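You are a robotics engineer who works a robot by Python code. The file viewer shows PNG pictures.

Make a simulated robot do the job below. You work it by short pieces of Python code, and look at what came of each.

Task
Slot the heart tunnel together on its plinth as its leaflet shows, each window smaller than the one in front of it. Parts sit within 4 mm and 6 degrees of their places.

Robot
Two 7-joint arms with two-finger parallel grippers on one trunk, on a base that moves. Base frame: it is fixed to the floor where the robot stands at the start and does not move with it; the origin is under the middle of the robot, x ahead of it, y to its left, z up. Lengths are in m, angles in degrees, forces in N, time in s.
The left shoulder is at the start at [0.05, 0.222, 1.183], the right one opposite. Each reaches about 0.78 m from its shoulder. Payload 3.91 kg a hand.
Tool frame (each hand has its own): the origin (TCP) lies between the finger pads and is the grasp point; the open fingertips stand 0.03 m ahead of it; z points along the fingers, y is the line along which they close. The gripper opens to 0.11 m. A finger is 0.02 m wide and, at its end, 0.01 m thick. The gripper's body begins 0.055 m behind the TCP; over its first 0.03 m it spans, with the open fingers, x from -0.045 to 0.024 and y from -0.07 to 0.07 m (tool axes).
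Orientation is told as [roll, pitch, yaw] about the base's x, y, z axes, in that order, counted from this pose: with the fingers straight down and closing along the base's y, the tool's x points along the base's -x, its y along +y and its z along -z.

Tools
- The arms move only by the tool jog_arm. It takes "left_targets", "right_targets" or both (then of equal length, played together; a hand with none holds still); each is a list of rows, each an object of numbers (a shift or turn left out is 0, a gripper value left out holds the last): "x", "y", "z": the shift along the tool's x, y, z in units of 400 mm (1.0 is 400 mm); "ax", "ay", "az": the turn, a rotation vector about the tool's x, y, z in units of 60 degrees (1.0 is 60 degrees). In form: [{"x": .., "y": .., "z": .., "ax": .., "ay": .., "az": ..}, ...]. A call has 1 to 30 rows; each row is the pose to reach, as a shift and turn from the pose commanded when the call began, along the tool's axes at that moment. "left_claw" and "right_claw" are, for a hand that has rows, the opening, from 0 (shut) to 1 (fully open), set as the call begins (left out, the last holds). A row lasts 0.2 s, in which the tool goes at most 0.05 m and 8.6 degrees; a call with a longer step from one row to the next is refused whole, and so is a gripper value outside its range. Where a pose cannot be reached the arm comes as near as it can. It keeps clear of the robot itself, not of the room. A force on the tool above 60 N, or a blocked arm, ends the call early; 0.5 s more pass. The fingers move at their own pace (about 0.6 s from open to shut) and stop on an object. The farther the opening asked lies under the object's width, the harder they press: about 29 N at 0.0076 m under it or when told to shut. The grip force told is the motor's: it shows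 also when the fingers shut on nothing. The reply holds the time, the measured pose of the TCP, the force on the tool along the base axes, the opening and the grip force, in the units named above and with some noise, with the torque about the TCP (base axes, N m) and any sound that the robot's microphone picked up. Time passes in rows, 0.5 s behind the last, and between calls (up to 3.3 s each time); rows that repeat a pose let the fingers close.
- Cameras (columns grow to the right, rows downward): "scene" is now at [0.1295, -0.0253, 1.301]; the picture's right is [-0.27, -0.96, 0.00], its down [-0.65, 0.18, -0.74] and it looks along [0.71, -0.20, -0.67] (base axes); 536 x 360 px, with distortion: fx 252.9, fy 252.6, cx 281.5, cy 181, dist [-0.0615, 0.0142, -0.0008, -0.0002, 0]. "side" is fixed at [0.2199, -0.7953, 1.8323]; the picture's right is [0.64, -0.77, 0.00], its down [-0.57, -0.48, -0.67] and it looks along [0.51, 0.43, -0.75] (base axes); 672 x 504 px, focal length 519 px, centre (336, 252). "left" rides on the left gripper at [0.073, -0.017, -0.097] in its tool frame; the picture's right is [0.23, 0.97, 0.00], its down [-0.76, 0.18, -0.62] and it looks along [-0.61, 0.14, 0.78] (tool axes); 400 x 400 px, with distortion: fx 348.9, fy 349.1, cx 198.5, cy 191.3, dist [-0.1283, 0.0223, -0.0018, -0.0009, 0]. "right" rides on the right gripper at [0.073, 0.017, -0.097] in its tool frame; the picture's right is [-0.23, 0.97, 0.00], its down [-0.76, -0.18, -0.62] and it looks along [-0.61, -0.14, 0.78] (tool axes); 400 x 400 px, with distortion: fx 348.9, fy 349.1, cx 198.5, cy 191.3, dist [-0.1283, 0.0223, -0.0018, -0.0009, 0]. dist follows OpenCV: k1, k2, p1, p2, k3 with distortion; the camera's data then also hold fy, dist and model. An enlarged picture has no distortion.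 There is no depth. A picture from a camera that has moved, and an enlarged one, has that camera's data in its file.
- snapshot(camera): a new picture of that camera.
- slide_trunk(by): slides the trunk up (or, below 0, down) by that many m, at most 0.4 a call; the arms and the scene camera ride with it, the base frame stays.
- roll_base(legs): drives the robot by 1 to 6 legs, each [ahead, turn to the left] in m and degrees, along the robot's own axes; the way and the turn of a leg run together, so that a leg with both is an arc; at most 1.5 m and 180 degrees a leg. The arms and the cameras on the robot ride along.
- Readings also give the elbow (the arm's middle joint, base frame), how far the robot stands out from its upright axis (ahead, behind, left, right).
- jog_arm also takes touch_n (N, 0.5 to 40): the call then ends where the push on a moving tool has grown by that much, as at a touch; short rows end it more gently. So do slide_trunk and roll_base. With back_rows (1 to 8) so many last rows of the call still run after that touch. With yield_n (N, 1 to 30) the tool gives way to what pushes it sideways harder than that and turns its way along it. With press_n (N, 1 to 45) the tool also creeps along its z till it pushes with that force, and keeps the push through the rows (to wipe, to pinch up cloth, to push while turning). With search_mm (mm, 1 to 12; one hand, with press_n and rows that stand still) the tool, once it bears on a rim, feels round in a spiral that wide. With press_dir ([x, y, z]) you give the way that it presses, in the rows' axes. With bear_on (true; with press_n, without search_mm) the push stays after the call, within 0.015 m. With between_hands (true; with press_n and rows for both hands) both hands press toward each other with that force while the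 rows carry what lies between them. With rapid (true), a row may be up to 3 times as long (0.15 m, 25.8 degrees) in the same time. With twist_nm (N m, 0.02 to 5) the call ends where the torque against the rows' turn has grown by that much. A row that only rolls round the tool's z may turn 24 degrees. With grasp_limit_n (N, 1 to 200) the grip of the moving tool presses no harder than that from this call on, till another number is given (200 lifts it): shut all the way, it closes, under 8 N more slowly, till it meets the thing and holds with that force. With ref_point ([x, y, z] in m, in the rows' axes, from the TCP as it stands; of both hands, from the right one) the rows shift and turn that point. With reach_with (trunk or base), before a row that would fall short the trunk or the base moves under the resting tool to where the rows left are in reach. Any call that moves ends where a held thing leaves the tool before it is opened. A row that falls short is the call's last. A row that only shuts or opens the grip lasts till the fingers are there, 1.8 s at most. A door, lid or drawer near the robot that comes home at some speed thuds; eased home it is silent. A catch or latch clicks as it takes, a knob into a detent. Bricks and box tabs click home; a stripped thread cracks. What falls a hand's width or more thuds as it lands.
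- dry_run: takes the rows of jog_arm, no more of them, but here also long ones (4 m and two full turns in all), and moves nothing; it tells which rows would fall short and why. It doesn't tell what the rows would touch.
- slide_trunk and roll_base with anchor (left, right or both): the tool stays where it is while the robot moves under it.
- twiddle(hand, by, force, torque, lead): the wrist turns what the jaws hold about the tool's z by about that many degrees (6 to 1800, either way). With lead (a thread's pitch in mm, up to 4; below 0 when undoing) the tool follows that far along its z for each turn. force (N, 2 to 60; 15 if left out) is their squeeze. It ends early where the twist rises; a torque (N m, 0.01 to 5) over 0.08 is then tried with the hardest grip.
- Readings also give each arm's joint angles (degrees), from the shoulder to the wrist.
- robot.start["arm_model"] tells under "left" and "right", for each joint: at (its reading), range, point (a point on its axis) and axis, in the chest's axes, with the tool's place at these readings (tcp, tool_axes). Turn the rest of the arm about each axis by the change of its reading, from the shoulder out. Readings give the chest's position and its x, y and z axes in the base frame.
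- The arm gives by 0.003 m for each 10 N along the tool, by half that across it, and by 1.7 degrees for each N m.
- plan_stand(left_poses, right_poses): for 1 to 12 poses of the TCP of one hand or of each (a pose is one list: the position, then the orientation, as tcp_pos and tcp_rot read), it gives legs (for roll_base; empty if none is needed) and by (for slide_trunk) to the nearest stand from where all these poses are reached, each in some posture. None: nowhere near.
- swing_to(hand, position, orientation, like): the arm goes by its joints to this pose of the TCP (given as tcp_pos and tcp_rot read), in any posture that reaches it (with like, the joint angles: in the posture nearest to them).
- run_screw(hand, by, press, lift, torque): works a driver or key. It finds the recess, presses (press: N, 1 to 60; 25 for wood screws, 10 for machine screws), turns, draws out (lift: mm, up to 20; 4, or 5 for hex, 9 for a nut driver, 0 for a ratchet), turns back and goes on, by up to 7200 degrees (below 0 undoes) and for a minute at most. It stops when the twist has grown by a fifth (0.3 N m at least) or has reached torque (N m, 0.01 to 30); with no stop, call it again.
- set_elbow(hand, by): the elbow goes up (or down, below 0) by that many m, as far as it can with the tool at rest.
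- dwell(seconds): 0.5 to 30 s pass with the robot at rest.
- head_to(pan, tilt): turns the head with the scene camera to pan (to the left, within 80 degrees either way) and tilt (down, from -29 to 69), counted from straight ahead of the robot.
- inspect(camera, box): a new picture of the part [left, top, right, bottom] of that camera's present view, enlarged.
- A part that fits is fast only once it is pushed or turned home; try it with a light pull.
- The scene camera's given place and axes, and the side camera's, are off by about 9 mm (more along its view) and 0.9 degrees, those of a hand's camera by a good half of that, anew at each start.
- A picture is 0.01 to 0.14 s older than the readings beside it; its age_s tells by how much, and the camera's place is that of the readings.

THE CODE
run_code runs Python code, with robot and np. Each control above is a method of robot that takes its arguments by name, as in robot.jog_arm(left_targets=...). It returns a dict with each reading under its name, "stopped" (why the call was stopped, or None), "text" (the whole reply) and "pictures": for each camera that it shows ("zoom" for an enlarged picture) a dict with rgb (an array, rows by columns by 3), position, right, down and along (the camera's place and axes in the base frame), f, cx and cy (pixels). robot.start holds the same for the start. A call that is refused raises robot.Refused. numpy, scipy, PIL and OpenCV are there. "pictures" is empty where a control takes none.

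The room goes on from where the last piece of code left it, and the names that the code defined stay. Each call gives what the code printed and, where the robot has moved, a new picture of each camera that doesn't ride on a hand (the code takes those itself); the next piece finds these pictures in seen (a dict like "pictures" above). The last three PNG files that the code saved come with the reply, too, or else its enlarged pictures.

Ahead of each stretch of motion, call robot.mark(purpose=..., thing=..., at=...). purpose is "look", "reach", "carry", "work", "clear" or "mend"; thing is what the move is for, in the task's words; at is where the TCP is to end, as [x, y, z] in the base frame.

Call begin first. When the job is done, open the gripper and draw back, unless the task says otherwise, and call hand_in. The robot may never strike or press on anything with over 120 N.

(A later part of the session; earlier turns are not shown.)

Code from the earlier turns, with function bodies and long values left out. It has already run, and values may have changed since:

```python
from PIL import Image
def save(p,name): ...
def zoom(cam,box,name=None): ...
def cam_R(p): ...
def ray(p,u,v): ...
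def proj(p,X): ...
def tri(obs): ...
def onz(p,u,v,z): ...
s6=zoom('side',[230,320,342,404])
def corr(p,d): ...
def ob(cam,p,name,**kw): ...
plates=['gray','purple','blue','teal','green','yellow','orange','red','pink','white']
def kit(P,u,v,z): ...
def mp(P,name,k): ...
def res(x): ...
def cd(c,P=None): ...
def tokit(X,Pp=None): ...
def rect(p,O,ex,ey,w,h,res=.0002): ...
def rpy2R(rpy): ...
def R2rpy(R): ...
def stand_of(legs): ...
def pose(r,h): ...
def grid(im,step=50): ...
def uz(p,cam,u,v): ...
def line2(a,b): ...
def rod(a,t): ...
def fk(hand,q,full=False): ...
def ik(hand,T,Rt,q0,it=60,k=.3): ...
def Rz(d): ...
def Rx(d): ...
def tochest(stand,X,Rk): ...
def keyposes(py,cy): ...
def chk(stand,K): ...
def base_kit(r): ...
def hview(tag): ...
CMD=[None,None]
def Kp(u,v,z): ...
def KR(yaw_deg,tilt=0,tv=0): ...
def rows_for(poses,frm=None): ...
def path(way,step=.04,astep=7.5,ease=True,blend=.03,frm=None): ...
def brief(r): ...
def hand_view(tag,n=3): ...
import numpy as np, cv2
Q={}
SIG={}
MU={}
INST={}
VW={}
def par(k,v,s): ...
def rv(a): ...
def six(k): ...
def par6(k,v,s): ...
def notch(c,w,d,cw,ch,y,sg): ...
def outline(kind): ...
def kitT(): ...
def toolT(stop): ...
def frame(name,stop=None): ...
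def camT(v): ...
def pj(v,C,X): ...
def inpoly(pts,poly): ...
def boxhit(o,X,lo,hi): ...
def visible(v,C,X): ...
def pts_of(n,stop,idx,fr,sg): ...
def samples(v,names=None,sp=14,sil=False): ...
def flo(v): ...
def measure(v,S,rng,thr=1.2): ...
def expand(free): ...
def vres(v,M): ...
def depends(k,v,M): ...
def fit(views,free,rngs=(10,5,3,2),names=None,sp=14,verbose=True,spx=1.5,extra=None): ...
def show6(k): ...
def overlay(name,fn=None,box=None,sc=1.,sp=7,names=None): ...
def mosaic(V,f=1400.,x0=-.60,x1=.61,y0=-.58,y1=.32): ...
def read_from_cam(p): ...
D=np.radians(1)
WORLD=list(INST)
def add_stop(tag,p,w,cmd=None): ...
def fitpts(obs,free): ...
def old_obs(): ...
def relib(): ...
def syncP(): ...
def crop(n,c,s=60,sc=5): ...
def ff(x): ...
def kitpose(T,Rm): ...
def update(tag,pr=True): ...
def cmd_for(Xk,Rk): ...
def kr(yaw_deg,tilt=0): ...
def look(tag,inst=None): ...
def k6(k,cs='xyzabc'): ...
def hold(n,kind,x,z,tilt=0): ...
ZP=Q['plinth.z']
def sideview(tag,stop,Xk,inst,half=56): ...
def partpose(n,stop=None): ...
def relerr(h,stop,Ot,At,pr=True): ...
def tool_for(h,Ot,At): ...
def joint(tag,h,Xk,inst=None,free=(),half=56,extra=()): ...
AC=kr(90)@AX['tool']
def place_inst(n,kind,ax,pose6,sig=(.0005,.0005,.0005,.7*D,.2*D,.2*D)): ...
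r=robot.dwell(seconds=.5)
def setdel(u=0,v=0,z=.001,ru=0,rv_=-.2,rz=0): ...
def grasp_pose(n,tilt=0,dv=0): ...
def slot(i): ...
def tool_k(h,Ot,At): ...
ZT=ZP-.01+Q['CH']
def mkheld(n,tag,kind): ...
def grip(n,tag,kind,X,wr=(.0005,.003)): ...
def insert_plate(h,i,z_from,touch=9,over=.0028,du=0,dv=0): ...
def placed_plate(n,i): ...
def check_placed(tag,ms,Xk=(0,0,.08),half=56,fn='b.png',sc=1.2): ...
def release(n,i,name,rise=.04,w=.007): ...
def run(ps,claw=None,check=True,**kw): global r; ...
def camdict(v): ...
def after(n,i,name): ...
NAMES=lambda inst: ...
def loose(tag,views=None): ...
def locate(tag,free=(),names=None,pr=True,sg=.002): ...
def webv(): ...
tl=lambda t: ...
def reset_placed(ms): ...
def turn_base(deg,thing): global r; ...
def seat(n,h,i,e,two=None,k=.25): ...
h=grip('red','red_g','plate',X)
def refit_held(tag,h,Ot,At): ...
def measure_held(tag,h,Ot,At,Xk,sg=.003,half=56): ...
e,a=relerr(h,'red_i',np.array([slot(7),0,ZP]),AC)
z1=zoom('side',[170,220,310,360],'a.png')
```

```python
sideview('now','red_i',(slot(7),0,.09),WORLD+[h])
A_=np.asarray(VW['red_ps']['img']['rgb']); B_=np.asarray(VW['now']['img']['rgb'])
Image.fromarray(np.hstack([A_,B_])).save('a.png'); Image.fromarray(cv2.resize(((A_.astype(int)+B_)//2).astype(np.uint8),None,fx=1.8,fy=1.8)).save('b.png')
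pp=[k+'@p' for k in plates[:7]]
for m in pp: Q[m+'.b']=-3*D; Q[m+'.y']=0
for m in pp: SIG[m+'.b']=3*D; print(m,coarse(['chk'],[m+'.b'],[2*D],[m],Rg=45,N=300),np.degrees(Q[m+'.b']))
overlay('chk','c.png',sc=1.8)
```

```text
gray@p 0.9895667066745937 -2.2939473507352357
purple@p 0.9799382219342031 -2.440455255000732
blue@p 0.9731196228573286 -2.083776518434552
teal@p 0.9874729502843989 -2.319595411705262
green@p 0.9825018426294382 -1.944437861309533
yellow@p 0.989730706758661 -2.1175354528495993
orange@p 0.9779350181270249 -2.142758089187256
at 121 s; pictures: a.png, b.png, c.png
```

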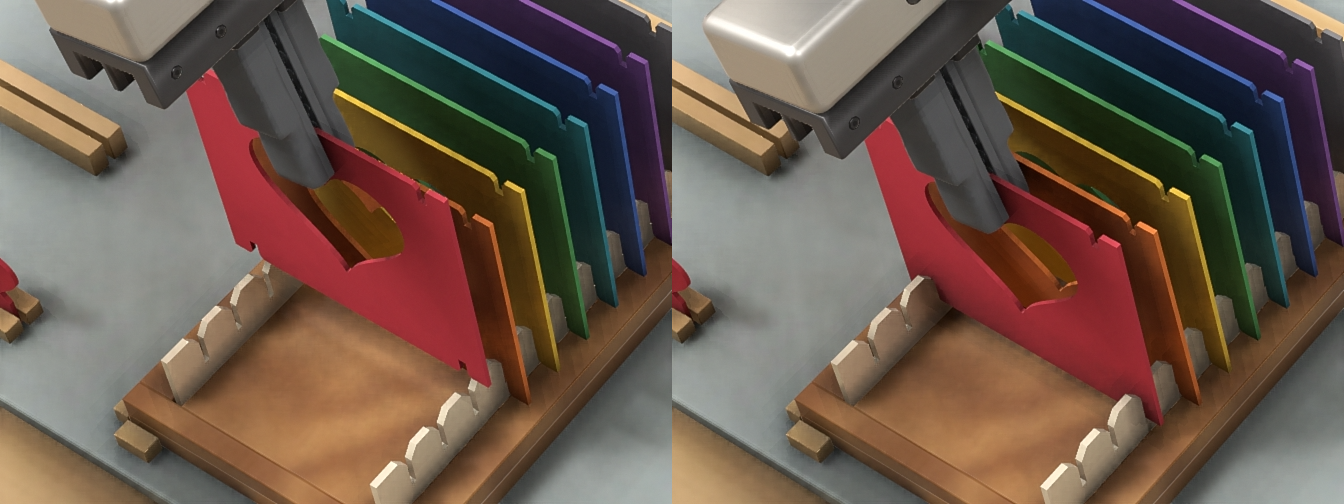

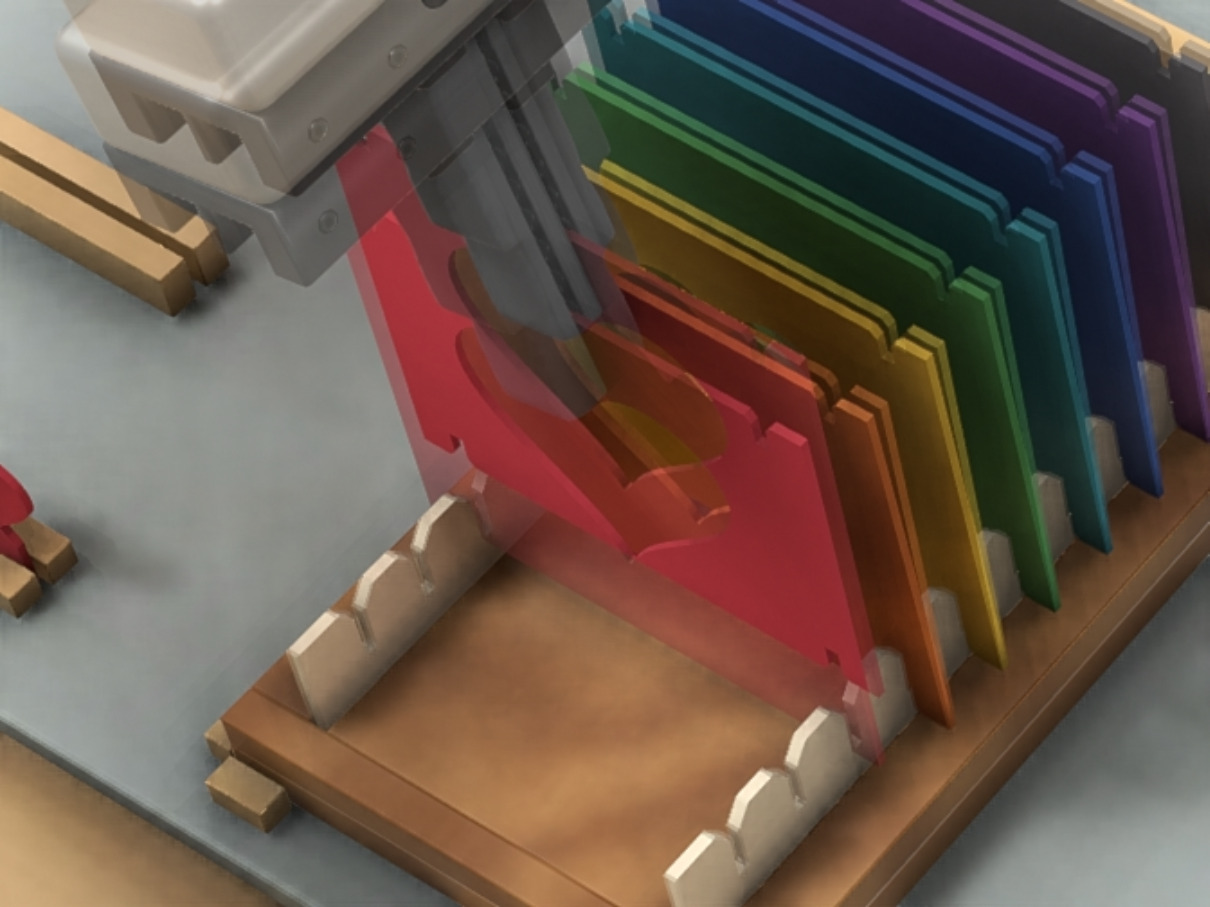

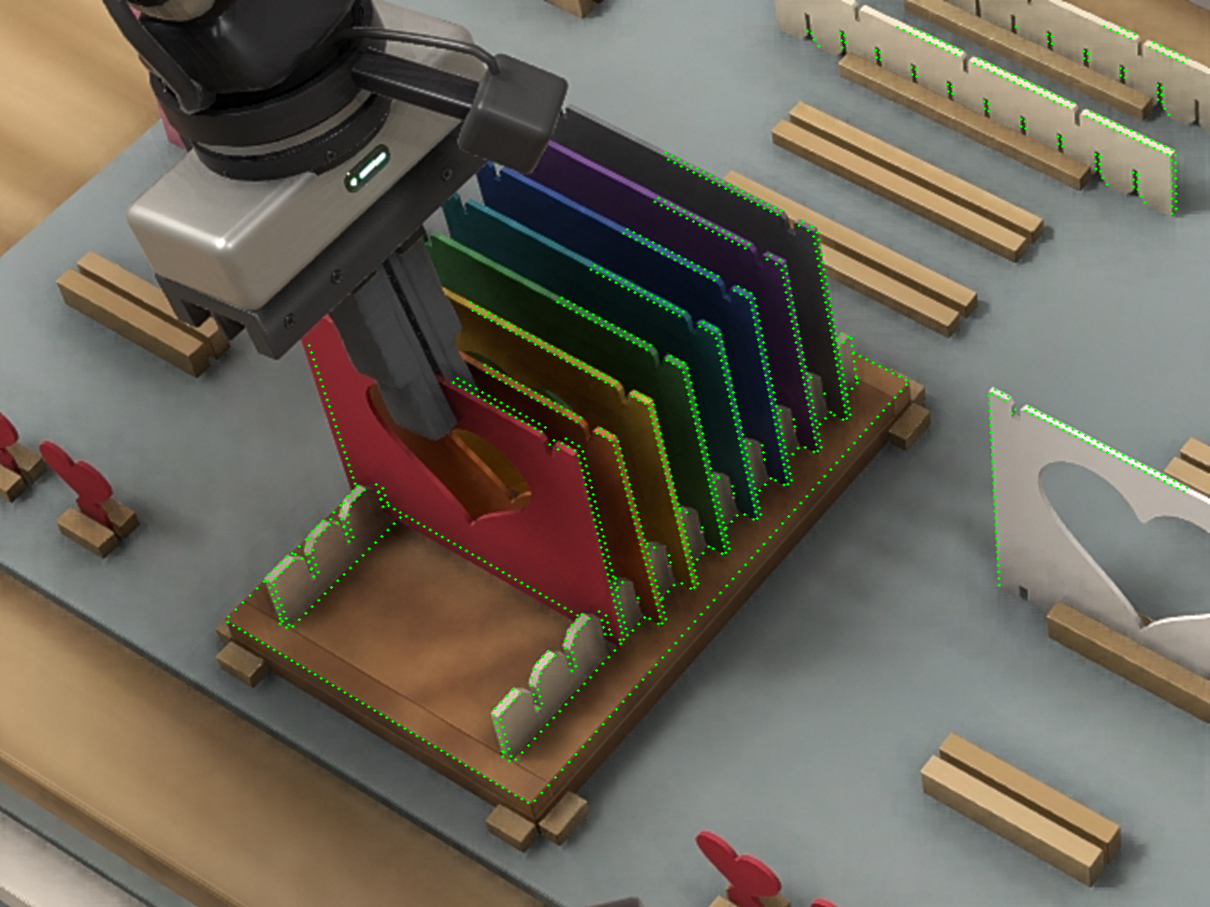

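```python
for m in pp: MU[m+'.b']=0
def loose(tag,views=None):
    v=VW[tag]; ms=[n for n in v['inst'] if n.endswith('@p') and sum(len(s['idx']) for s in samples(v,[n],10))>12]; ks=[]
    for m in ms:
        k=m+('.a' if INST[m]['ax']=='long' else '.b'); coarse(views or[tag],[k],[2*D],[m],Rg=80,N=300); ks+=[k,m+'.y']
    return ks
def side_leans(stag):
    for m in VW[stag]['inst']:
        if m.endswith('@p') and INST[m]['kind']=='plate' and sum(len(s['idx']) for s in samples(VW[stag],[m],10))>8:
            Q[m+'.b']=0.; coarse([stag],[m+'.b'],[3*D],[m],Rg=30,N=300)
def measure_held(tag,h,Ot,At,Xk,sg=.003,half=56):
    look(tag,WORLD+[h]); sideview(tag+'s',tag,Xk,WORLD+[h],half); side_leans(tag+'s'); locate(tag,[h],sg=sg,pr=False); return refit_held(tag,h,Ot,At)
for c,v in zip('xyzabc',[-.01829,.00043,.12021,-.1*D,.08*D,-.23*D]): Q[h+'.'+c]=v
for c in 'abc': Q['ered_i.'+c]=0
locate('red_i',[h],sg=.003); e,a=refit_held('red_i',h,(slot(7),0,ZP),AC)
print(np.degrees([Q[m+'.b'] for m in pp]))
overlay('red_i','a.png',sc=.6); overlay('red_is','b.png',sc=1.5)
```

```text
red_i: n=988 med=0.24
score 0.94
ered_i    [1.14 1.18 1.3 ] [-0.05  0.35 -0.12]  sd [0.25 0.19 0.12] [0.07 0.11 0.02]
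red@h     [-18.7    0.41 121.31] [-0.    0.02 -0.26]  sd [0.85 0.1  1.41] [0.05 0.47 0.07]
red_i true tool (kit, mm) [-45.16   8.67 150.69] [ 0.06 11.81 89.68]  true-cmd [-0.89  1.73  2.43] [ 0.03 -0.02 -0.01]
red_i: n=995 med=0.28; red_is: n=636 med=0.30
red@h     [-18.72   0.39 120.84] [-0.01 -0.03 -0.27]  sd [0.22 0.04 0.21] [0.03 0.14 0.05]
red_i true tool (kit, mm) [-46.47   8.66 150.61] [-0.47 11.84 89.55]  true-cmd [-2.2   1.73  2.35] [-0.   -0.54 -0.03]
score 0.9 comb leans [-0.81  0.42] web v 0.09
part minus target (u,v,z mm) [-0.68  2.18  8.38] rot (u,v,z deg) [ 0.06 -0.4  -0.09]
[-2.2939 -2.4405 -2.0838 -1.8189 -1.8384 -1.9427 -2.0459]
at 121 s; pictures: a.png, b.png
```

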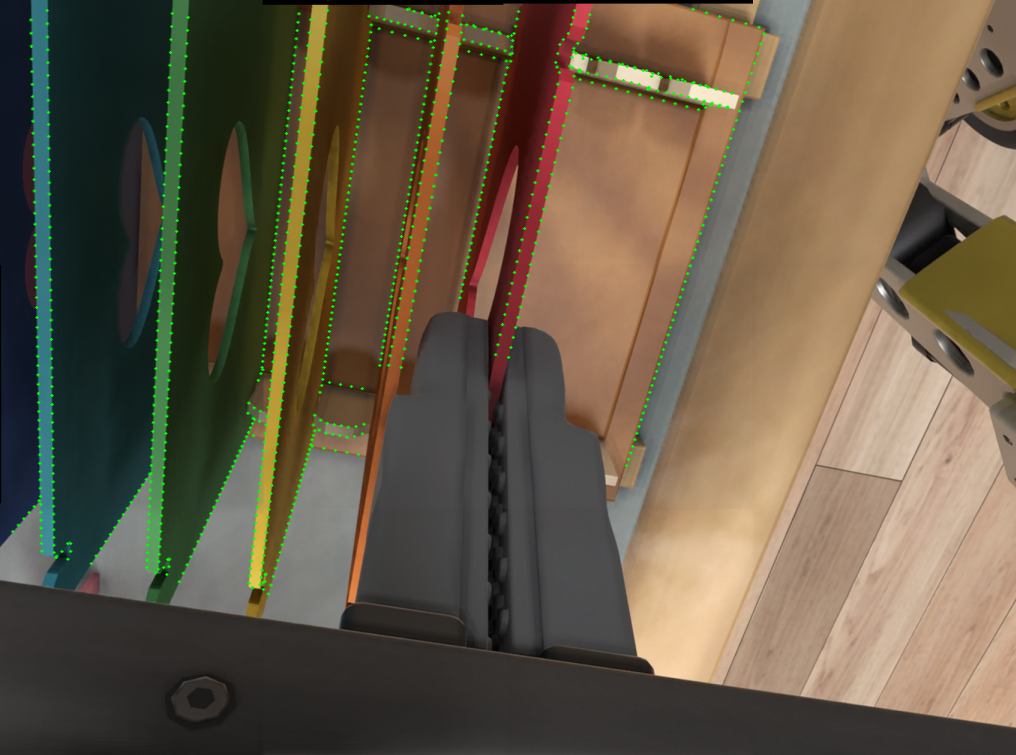

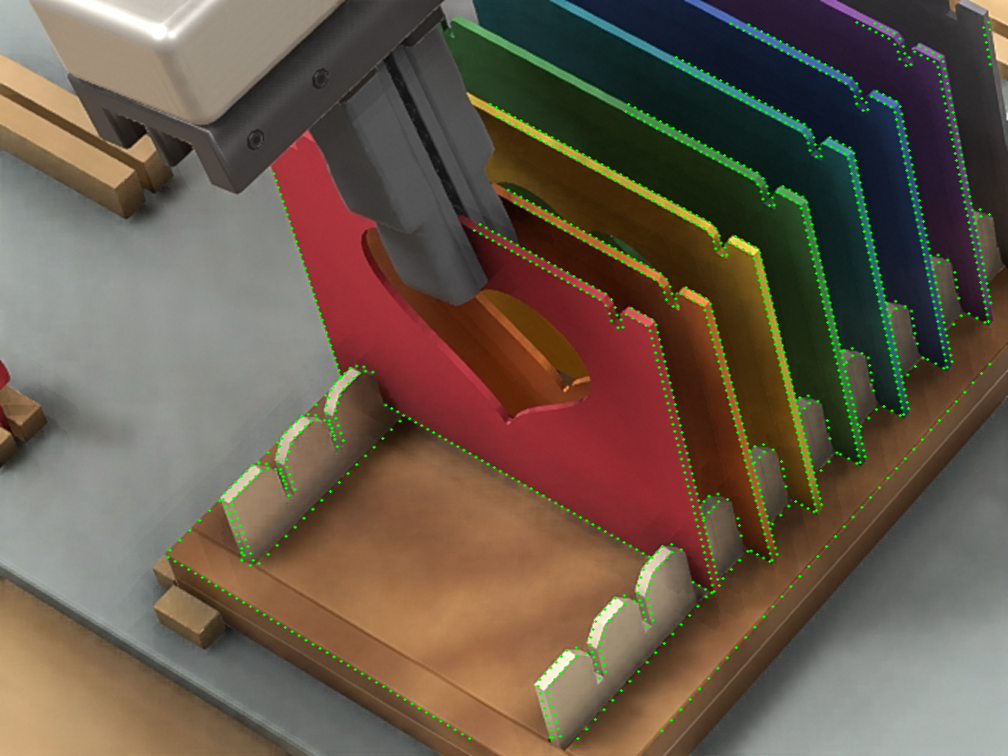

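```python
robot.mark(purpose='mend',thing='red plate',at=list(tool_for(h,(slot(7),0,ZP),AC)[0]))
c0=CMD[0].copy(); RK=kitT()[1]
ps=[(c0+RK@np.array([.0004,dv,dz]),CMD[1].copy()) for dv,dz in((-.0012,.0005),(-.0017,0),(-.0017,-.003),(-.0017,-.006),(-.0017,-.0083),(-.0017,-.0105))]
run(ps,touch_n=10)
e,a=measure_held('red_j',h,(slot(7),0,ZP),AC,(slot(7),0,.07)); overlay('red_js','c.png',sc=1.2)
def placed_plate(n,i):
    return place_inst(n,'plate','cross',[slot(i),0,ZP+.0002,0,0,0],sig=(.0004,.0004,.001,.3*D,3.*D,.2*D))
def after(n,i,name):
    m=release(n,i,name); tag=n+'_r'; look(tag); sideview(tag+'c',tag,(slot(i)+.02,0,.08),WORLD,60); side_leans(tag+'c')
    locate(tag,sg=.003); ms=[k+'@p' for k in plates[max(0,i-2):i+1]]
    fit([tag+'c',tag],['e'+tag]+ms+VW[tag]['loose']+['L1@p.x','L2@p.x'],rngs=(4,3,2),names=NAMES(WORLD),sp=8); update(tag)
    for k in ms: show6(k)
    print('leans',np.degrees([Q[k+'@p.b'] for k in plates[:i+1]]).round(1)); overlay(tag+'c','b.png',sc=1.2); overlay(tag,'a.png',sc=.5)
if e[2]<.0015: after('red',7,'red plate')
```

```text
t=122.7 stop=None kit=[-0.0426  0.0053  0.9671] err(mm,uvz)=[1.3 0.1 3.5] rot=[-0.06 -0.28  0.08] F=[-0.3  2.9  8. ] M=[ 0.16  0.04 -0.01] w=0.0012 g=29.2 q=[55.0, 93.2, -64.3, 135.5, -93.6, 70.5, -9.3] chest=[0.1634, -0.2539, 1.1866]
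   | left joints allow a turn about the tool's z of: [160.0, -180.0]
red_j: n=816 med=0.18; red_js: n=639 med=0.21
red@h     [-18.64   0.48 120.76] [-0.1   0.   -0.22]  sd [0.22 0.04 0.21] [0.03 0.14 0.05]
red_j true tool (kit, mm) [-45.17   5.88 142.44] [-0.48 11.84 89.6 ]  true-cmd [-1.3   0.65  4.68] [ 0.   -0.56  0.02]
score 0.91 comb leans [0.91 1.87] web v -0.47
part minus target (u,v,z mm) [ 0.55 -0.66  0.3 ] rot (u,v,z deg) [ 0.03 -0.33 -0.11]
t=123.8 stop=None kit=[-0.0434  0.0054  1.0045] err(mm,uvz)=[0.5 0.2 0.9] rot=[-0.06  0.11  0.1 ] F=[ 0.4 -0.3  0. ] M=[0.   0.02 0.01] w=0.0065 g=0.1 q=[58.9, 94.0, -59.1, 135.8, -86.5, 76.7, -9.9] chest=[0.1639, -0.2541, 1.1865]
   | left joints allow a turn about the tool's z of: [160.0, -180.0]
red_r: n=1105 med=0.24
score 0.93
ered_r    [ 1.26 -0.37  1.58] [-0.01  0.08  0.  ]  sd [0.29 0.19 0.13] [0.06 0.1  0.01]
red_r true tool (kit, mm) [-44.33   6.49 179.91] [ 0.27 11.91 89.78]  true-cmd [-0.46  1.26  2.15] [-0.07  0.18  0.05]
red_rc: n=956 med=0.22; red_r: n=1213 med=0.16
red_r true tool (kit, mm) [-45.06   6.43 179.72] [ 0.04 11.94 89.71]  true-cmd [-1.18  1.2   1.95] [-0.09 -0.05  0.03]
yellow@p  [-8.72 -0.27 20.23] [-0.01 -0.04 -0.1 ]  sd [0.05 0.18 0.27] [0.13 0.04 0.03]
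orange@p  [-27.03  -0.24  20.25] [ 0.04  1.3  -0.11]  sd [0.04 0.21 0.28] [0.16 0.04 0.05]
red@p     [-44.8   -0.57  20.35] [ 0.05 -0.09 -0.1 ]  sd [0.05 0.16 0.19] [0.12 0.04 0.05]
leans [-0.1 -0.2 -0.2 -0.1 -0.1 -0.   1.3 -0.1]
at 124 s; pictures: scene, side, c.png, b.png, a.png
```

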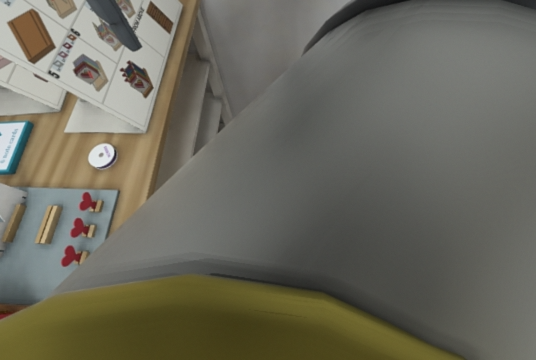

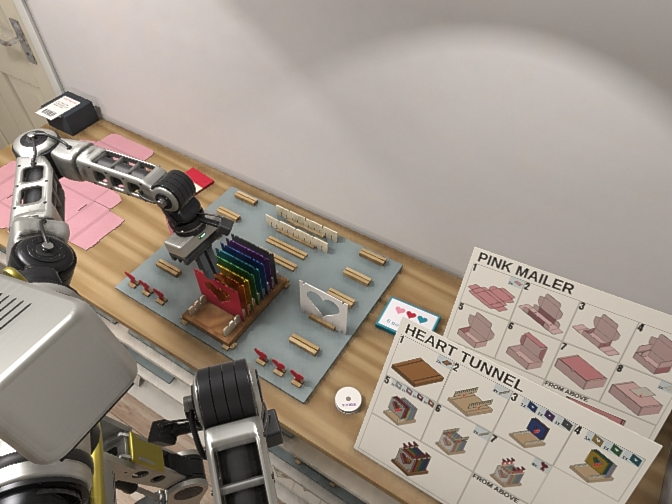

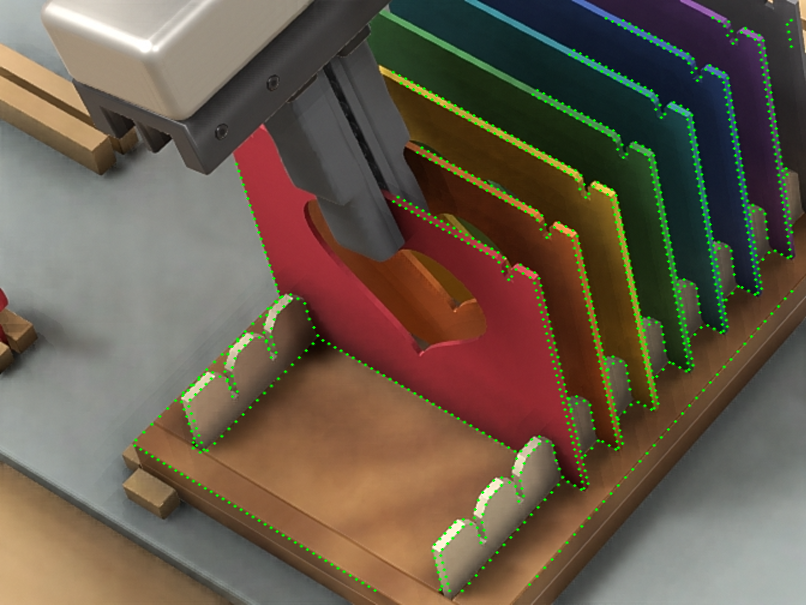

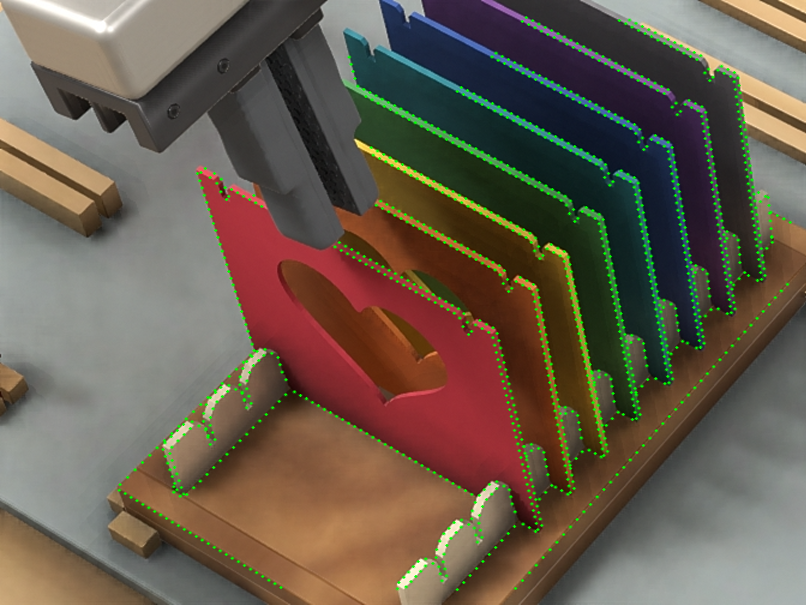

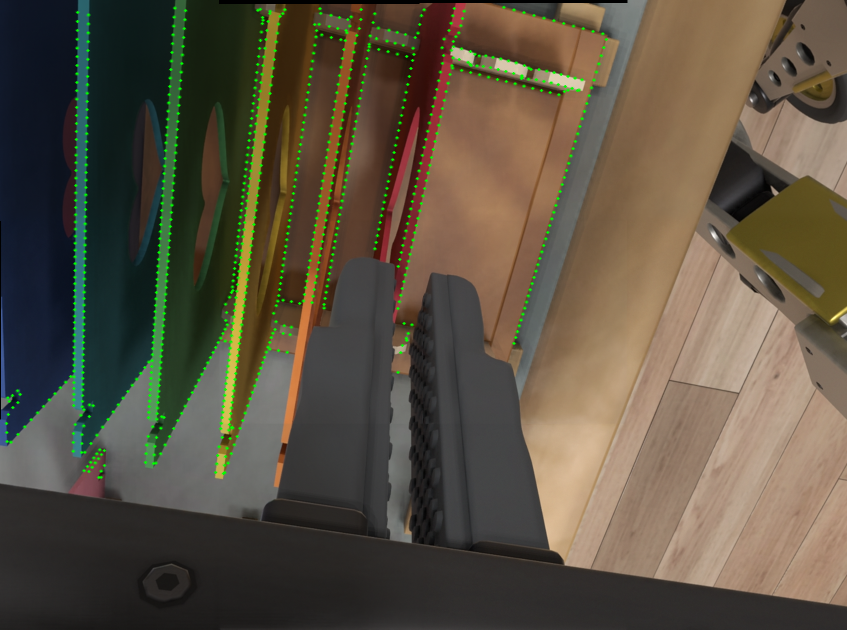

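```python
X,Rt=grasp_pose('pink'); X[0]+=.0002; setdel(-.001,.002,.001,0,-.2,.1)
robot.mark(purpose='reach',thing='pink plate',at=list(cmd_for(X,Rt)[0]))
run(path([cmd_for((-.01,.08,.188),kr(90,-6)),cmd_for(X+[0,0,.056],Rt),cmd_for(X,Rt)],step=.035,blend=.03),claw=.026)
look('pink_g'); sideview('pink_gs','pink_g',(.062,.207,.06),WORLD); locate('pink_g',['pink'],sg=.003)
fit(['pink_g','pink_gs'],['epink_g','pink'],rngs=(3,2),names=['pink'],sp=8); update('pink_g'); overlay('pink_g','c.png',sc=.4)
h=grip('pink','pink_g','plate',X)
robot.mark(purpose='carry',thing='pink plate',at=list(tool_for(h,(slot(8),0,ZP),AC)[0]))
w1=(CMD[0]+[0,0,.04],CMD[1].copy()); setdel(-.001,.0012,.001,0,0,.25)
ps=path([w1,tool_for(h,(-.03,.185,.075),AC),tool_for(h,(slot(8)-.001,.15,.075),AC),tool_for(h,(slot(8),0,.074),AC),tool_for(h,(slot(8),0,ZT+.004),AC)],step=.028,blend=.02)
print(len(ps)); run(ps)
e,a=measure_held('pink_p',h,(slot(8),0,ZT),AC,(slot(8),0,.09)); overlay('pink_p','a.png',sc=.5); overlay('pink_ps','b.png',sc=1.2)
```

```text
t=126.2 stop=None kit=[0.0617 0.2066 0.9473] err(mm,uvz)=[-1.5  1.8  1.1] rot=[-0.    0.2   0.32] F=[ 0.1 -0.  -0.3] M=[ 0.01 -0.03  0.  ] w=0.0262 g=0.0 q=[55.3, 107.9, -75.3, 107.0, -85.2, 69.7, -52.0] chest=[0.1626, -0.2543, 1.1933]
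   | left joints allow a turn about the tool's z of: [120.0, -220.0]
pink_g: n=193 med=0.11
score 0.88
epink_g   [0.85 1.36 0.07] [-0.01 -0.03 -0.02]  sd [0.43 0.43 0.84] [0.15 0.14 0.09]
pink      [ 61.73 206.8    0.  ] [0.   1.89 0.05]  sd [0.3 0.3 0. ] [0.   0.15 0.08]
pink_g true tool (kit, mm) [ 62.09 207.06 123.59] [ 0.33 -0.18 90.16]  true-cmd [-1.15  2.25  3.27] [0.18 0.13 0.26]
pink_g: n=220 med=0.12; pink_gs: n=106 med=0.10
pink_g true tool (kit, mm) [ 61.9  207.   123.53] [ 0.28 -0.18 90.15]  true-cmd [-1.34  2.19  3.21] [0.18 0.08 0.25]
t=127.2 stop=None kit=[0.0619 0.2055 0.9484] err(mm,uvz)=[-1.7  0.7  2.2] rot=[0.1  0.   0.22] F=[ 0.8 -0.1  1.2] M=[ 0.   -0.05  0.  ] w=0.0013 g=28.6 q=[55.3, 108.0, -75.2, 107.1, -85.3, 69.7, -52.0] chest=[0.1625, -0.2544, 1.1933]
   | left joints allow a turn about the tool's z of: [120.0, -220.0]
held at [  0.7  -0.6 123.5] 0.18
15
t=130.7 stop=None kit=[-0.0621 -0.0003  1.0001] err(mm,uvz)=[0.1 0.6 1.3] rot=[ 0.02 -0.1   0.37] F=[-0.7 -0.6  0.3] M=[-0.02  0.    0.02] w=0.0013 g=28.7 q=[51.3, 81.1, -50.9, 137.1, -93.3, 94.8, 2.1] chest=[0.1643, -0.2558, 1.1957]
   | left joints allow a turn about the tool's z of: [170.0, -170.0]
pink_p: n=952 med=0.17; pink_ps: n=596 med=0.18
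pink@h    [  0.7    0.35 122.77] [-0.06 -0.09 -0.21]  sd [0.24 0.04 0.21] [0.02 0.14 0.04]
pink_p true tool (kit, mm) [-63.89  -0.19 174.88] [-0.11 -0.23 89.81]  true-cmd [-1.69  0.74  1.9 ] [ 0.05 -0.11  0.26]
score 0.9 comb leans [1.27 1.9 ] web v -0.55
part minus target (u,v,z mm) [-0.59 -0.39  5.66] rot (u,v,z deg) [ 0.14 -0.05  0.03]
at 131 s; pictures: scene, side, c.png, a.png, b.png
```

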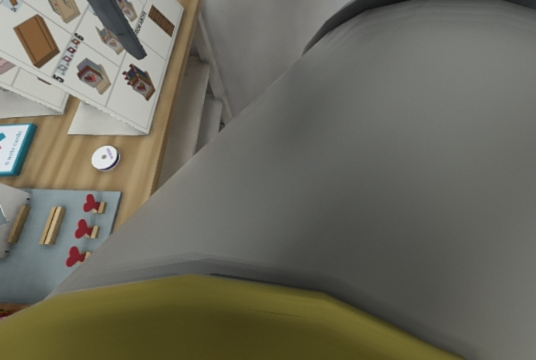

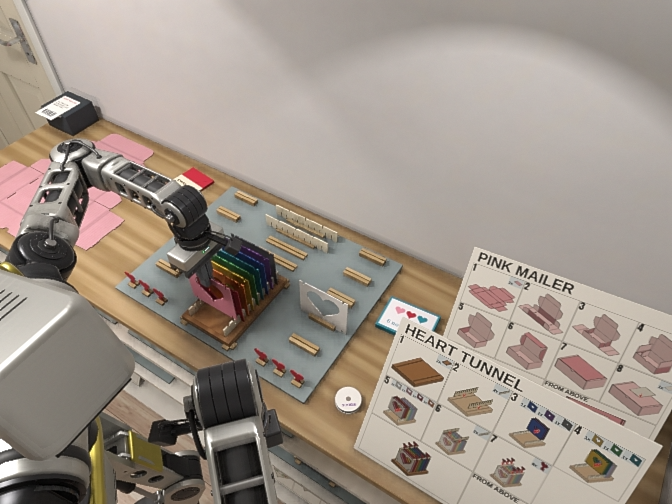

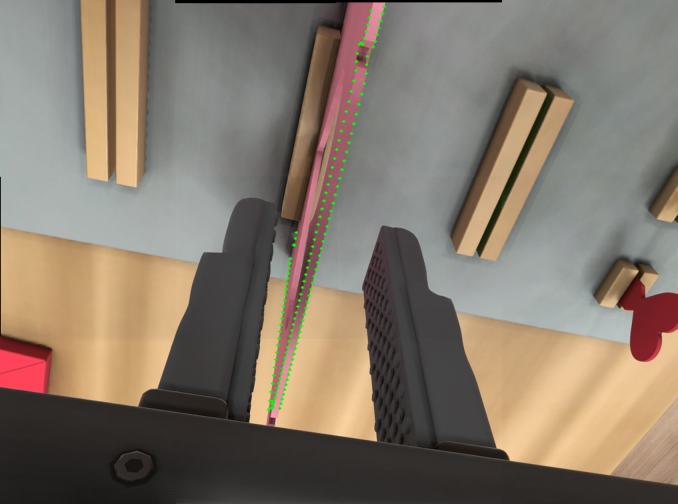

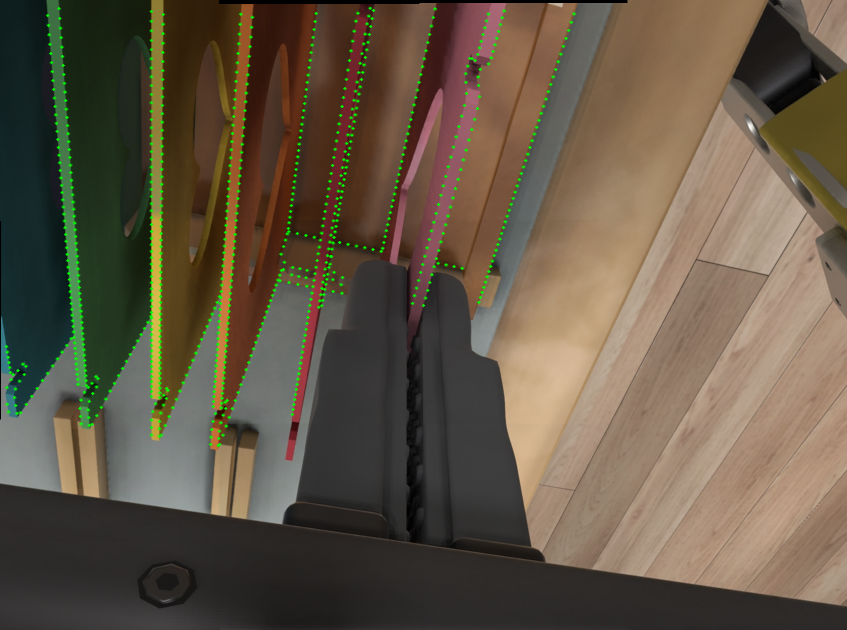

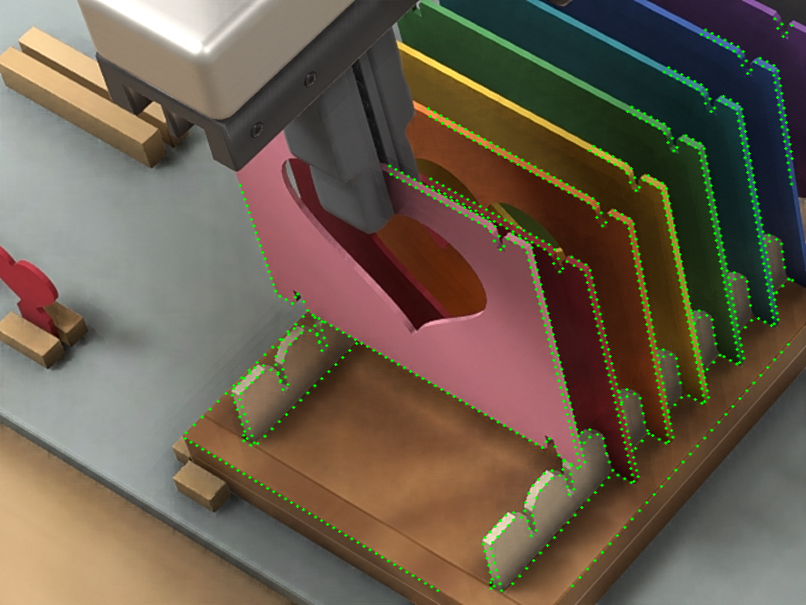

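```python
e,a=seat('pink',h,8,e,two=True)
if e[2]<.0015:
    after('pink',8,'pink plate')
    for tilt in(0,10):
        X,Rt=grasp_pose('white',tilt); dz=X[2]; dv=X[1]+.207
        ps=path([cmd_for((-.01,-.09,.19),kr(90,tilt/2)),cmd_for(X+[0,0,.056],Rt),cmd_for(X,Rt),cmd_for(X+[0,0,.04],Rt),cmd_for((-.04,-.18+dv,dz+.075),Rt),cmd_for((slot(9)-.003,-.15+dv,dz+.075),Rt),cmd_for((slot(9)-.003,dv+.003,dz+.075),Rt),cmd_for((slot(9)-.003,dv+.003,dz+.018),Rt)],step=.049,astep=8.4,blend=0,ease=False)
        print(tilt,len(ps),robot.dry_run(left_targets=rows_for(ps))['text'])
```

```text
t=132.1 stop=None kit=[-0.0595 -0.0004  0.9786] err(mm,uvz)=[ 2.1  0.2 -0.1] rot=[0.16 0.15 0.29] F=[-0.6 -0.7 -0.3] M=[ 0.01  0.07 -0.01] w=0.0013 g=29.1 q=[48.5, 80.8, -52.9, 136.3, -96.9, 91.8, 1.4] chest=[0.1643, -0.2558, 1.1957]
   | left joints allow a turn about the tool's z of: [170.0, -170.0]
pink_m: n=860 med=0.16; pink_ms: n=538 med=0.26
pink@h    [  0.85   0.64 122.61] [-0.24 -0.03 -0.24]  sd [0.24 0.04 0.22] [0.02 0.15 0.04]
pink_m true tool (kit, mm) [-62.14  -0.97 153.96] [ 0.1  -0.24 89.7 ]  true-cmd [-0.48 -0.33  1.09] [0.2  0.05 0.18]
score 0.92 comb leans [0.93 1.96] web v -0.54
part minus target (u,v,z mm) [  0.43  -1.29 -15.1 ] rot (u,v,z deg) [ 0.09  0.34 -0.06]
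t=133.4 stop=None kit=[-0.061   0.0001  0.9676] err(mm,uvz)=[ 1.6 -0.1  2.3] rot=[ 0.25 -0.21  0.13] F=[-0.9  2.9  5.1] M=[-0.08  0.06 -0.04] w=0.0013 g=28.9 q=[47.0, 80.7, -54.0, 136.6, -99.6, 90.2, 1.8] chest=[0.1639, -0.2557, 1.1959]
   | left joints allow a turn about the tool's z of: [170.0, -170.0]
pink_i: n=837 med=0.15; pink_is: n=526 med=0.27
pink@h    [  1.07   0.53 122.63] [-0.18  0.09 -0.24]  sd [0.25 0.04 0.26] [0.03 0.15 0.05]
pink_i true tool (kit, mm) [-63.44  -0.53 143.04] [-0.42 -0.26 89.71]  true-cmd [-0.83 -0.74  3.6 ] [ 0.3  -0.12  0.12]
score 0.93 comb leans [1.29 1.96] web v -0.6
part minus target (u,v,z mm) [ 0.34 -1.05  0.28] rot (u,v,z deg) [-0.02 -0.24 -0.06]
t=134.6 stop=None kit=[-0.0635  0.0016  1.0062] err(mm,uvz)=[-0.9  1.4  0.9] rot=[ 0.15 -0.2   0.13] F=[-0.1 -0.3 -1. ] M=[-0.01  0.03 -0.01] w=0.0064 g=0.0 q=[51.5, 81.4, -49.6, 137.7, -92.4, 95.5, 2.2] chest=[0.1642, -0.2559, 1.1957]
   | left joints allow a turn about the tool's z of: [170.0, -170.0]
pink_r: n=929 med=0.17
score 0.95
epink_r   [-0.67 -0.86  0.68] [ 0.06 -0.02 -0.05]  sd [0.31 0.29 0.17] [0.07 0.11 0.02]
pink_r true tool (kit, mm) [-64.73   1.26 180.77] [-0.41 -0.08 89.7 ]  true-cmd [-2.12  1.05  1.32] [ 0.13 -0.12  0.11]
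pink_rc: n=873 med=0.26; pink_r: n=1004 med=0.13
pink_r true tool (kit, mm) [-64.75   0.68 180.81] [-0.43 -0.15 89.74]  true-cmd [-2.15  0.47  1.37] [ 0.19 -0.13  0.15]
orange@p  [-27.    -0.36  20.24] [ 0.01  1.44 -0.07]  sd [0.07 0.2  0.27] [0.13 0.06 0.03]
red@p     [-44.83  -0.45  20.3 ] [ 0.07  0.02 -0.06]  sd [0.06 0.22 0.31] [0.17 0.06 0.05]
pink@p    [-63.1   -0.68  20.41] [ 0.05  0.12 -0.01]  sd [0.06 0.22 0.25] [0.15 0.06 0.05]
leans [ 0.5 -0.1 -0.1  0.  -0.   0.   1.4  0.   0.1]
0 15 every row is in reach
10 15 every row is in reach
at 135 s; pictures: scene, side, b.png, a.png
```

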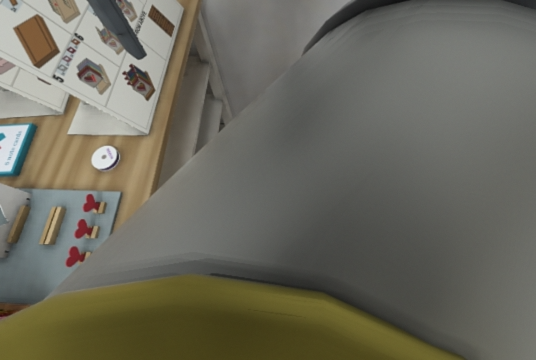

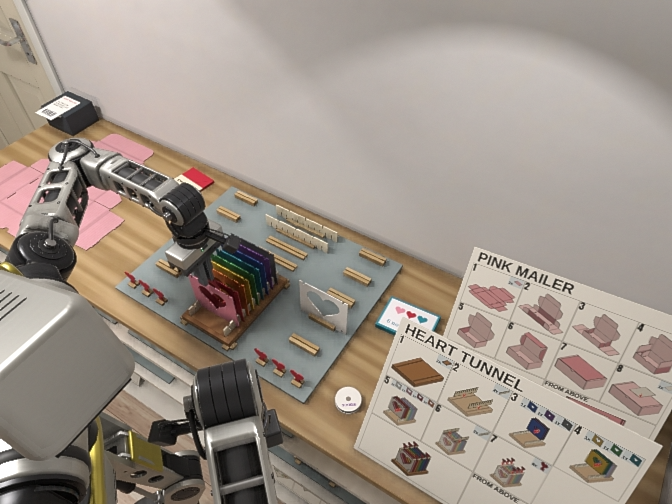

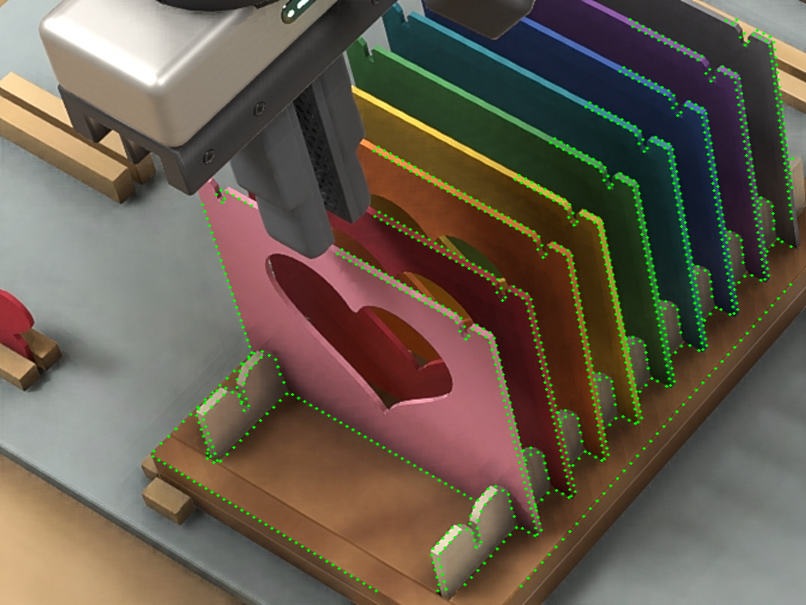

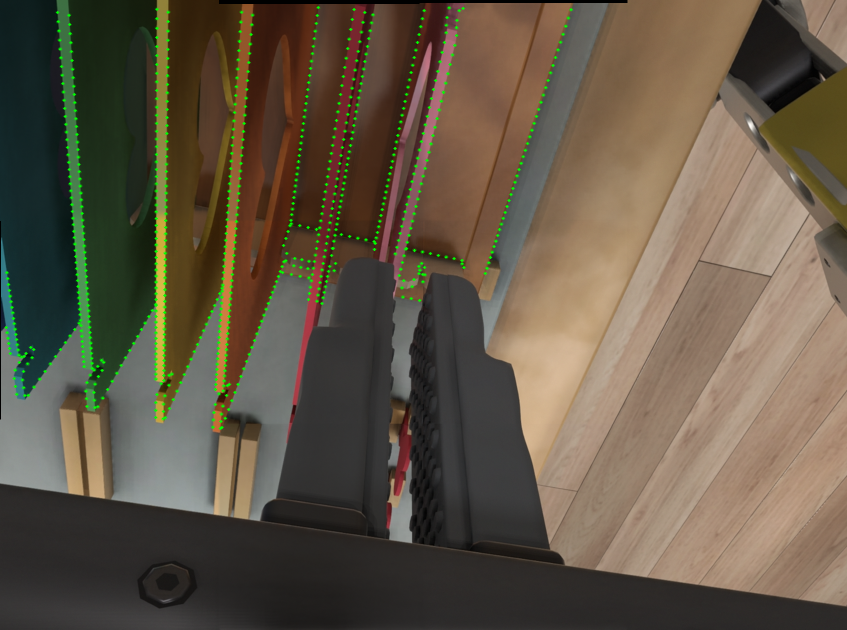

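```python
K,RK=kitT()
VW['s6']=dict(cam='side',img=s6,inst=[])
def trik(obs):
    X,e_=tri([(camdict(VW[n]),u_,v_) for n,u_,v_ in obs]); return (RK.T@(X-K)*1000).round(1),e_
im=[rect(camdict(VW['s6']),K+RK@[-.0945,-.13,.06],-RK[:,1],-RK[:,2],.15,.065,.000125),rect(camdict(VW['c1']),K+RK@[-.0945,.28,.06],-RK[:,1],-RK[:,2],.15,.065,.000125)]
Image.fromarray(grid(np.vstack(im),80)).save('a.png')
im=[rect(camdict(VW[n]),K+RK@[-.06,v0,.008],-RK[:,1],-RK[:,0],.15,.06,.000125) for n,v0 in(('s6',-.13),('c1',.28))]
Image.fromarray(grid(np.vstack(im),80)).save('b.png')
```

```text
at 135 s; pictures: a.png, b.png
```

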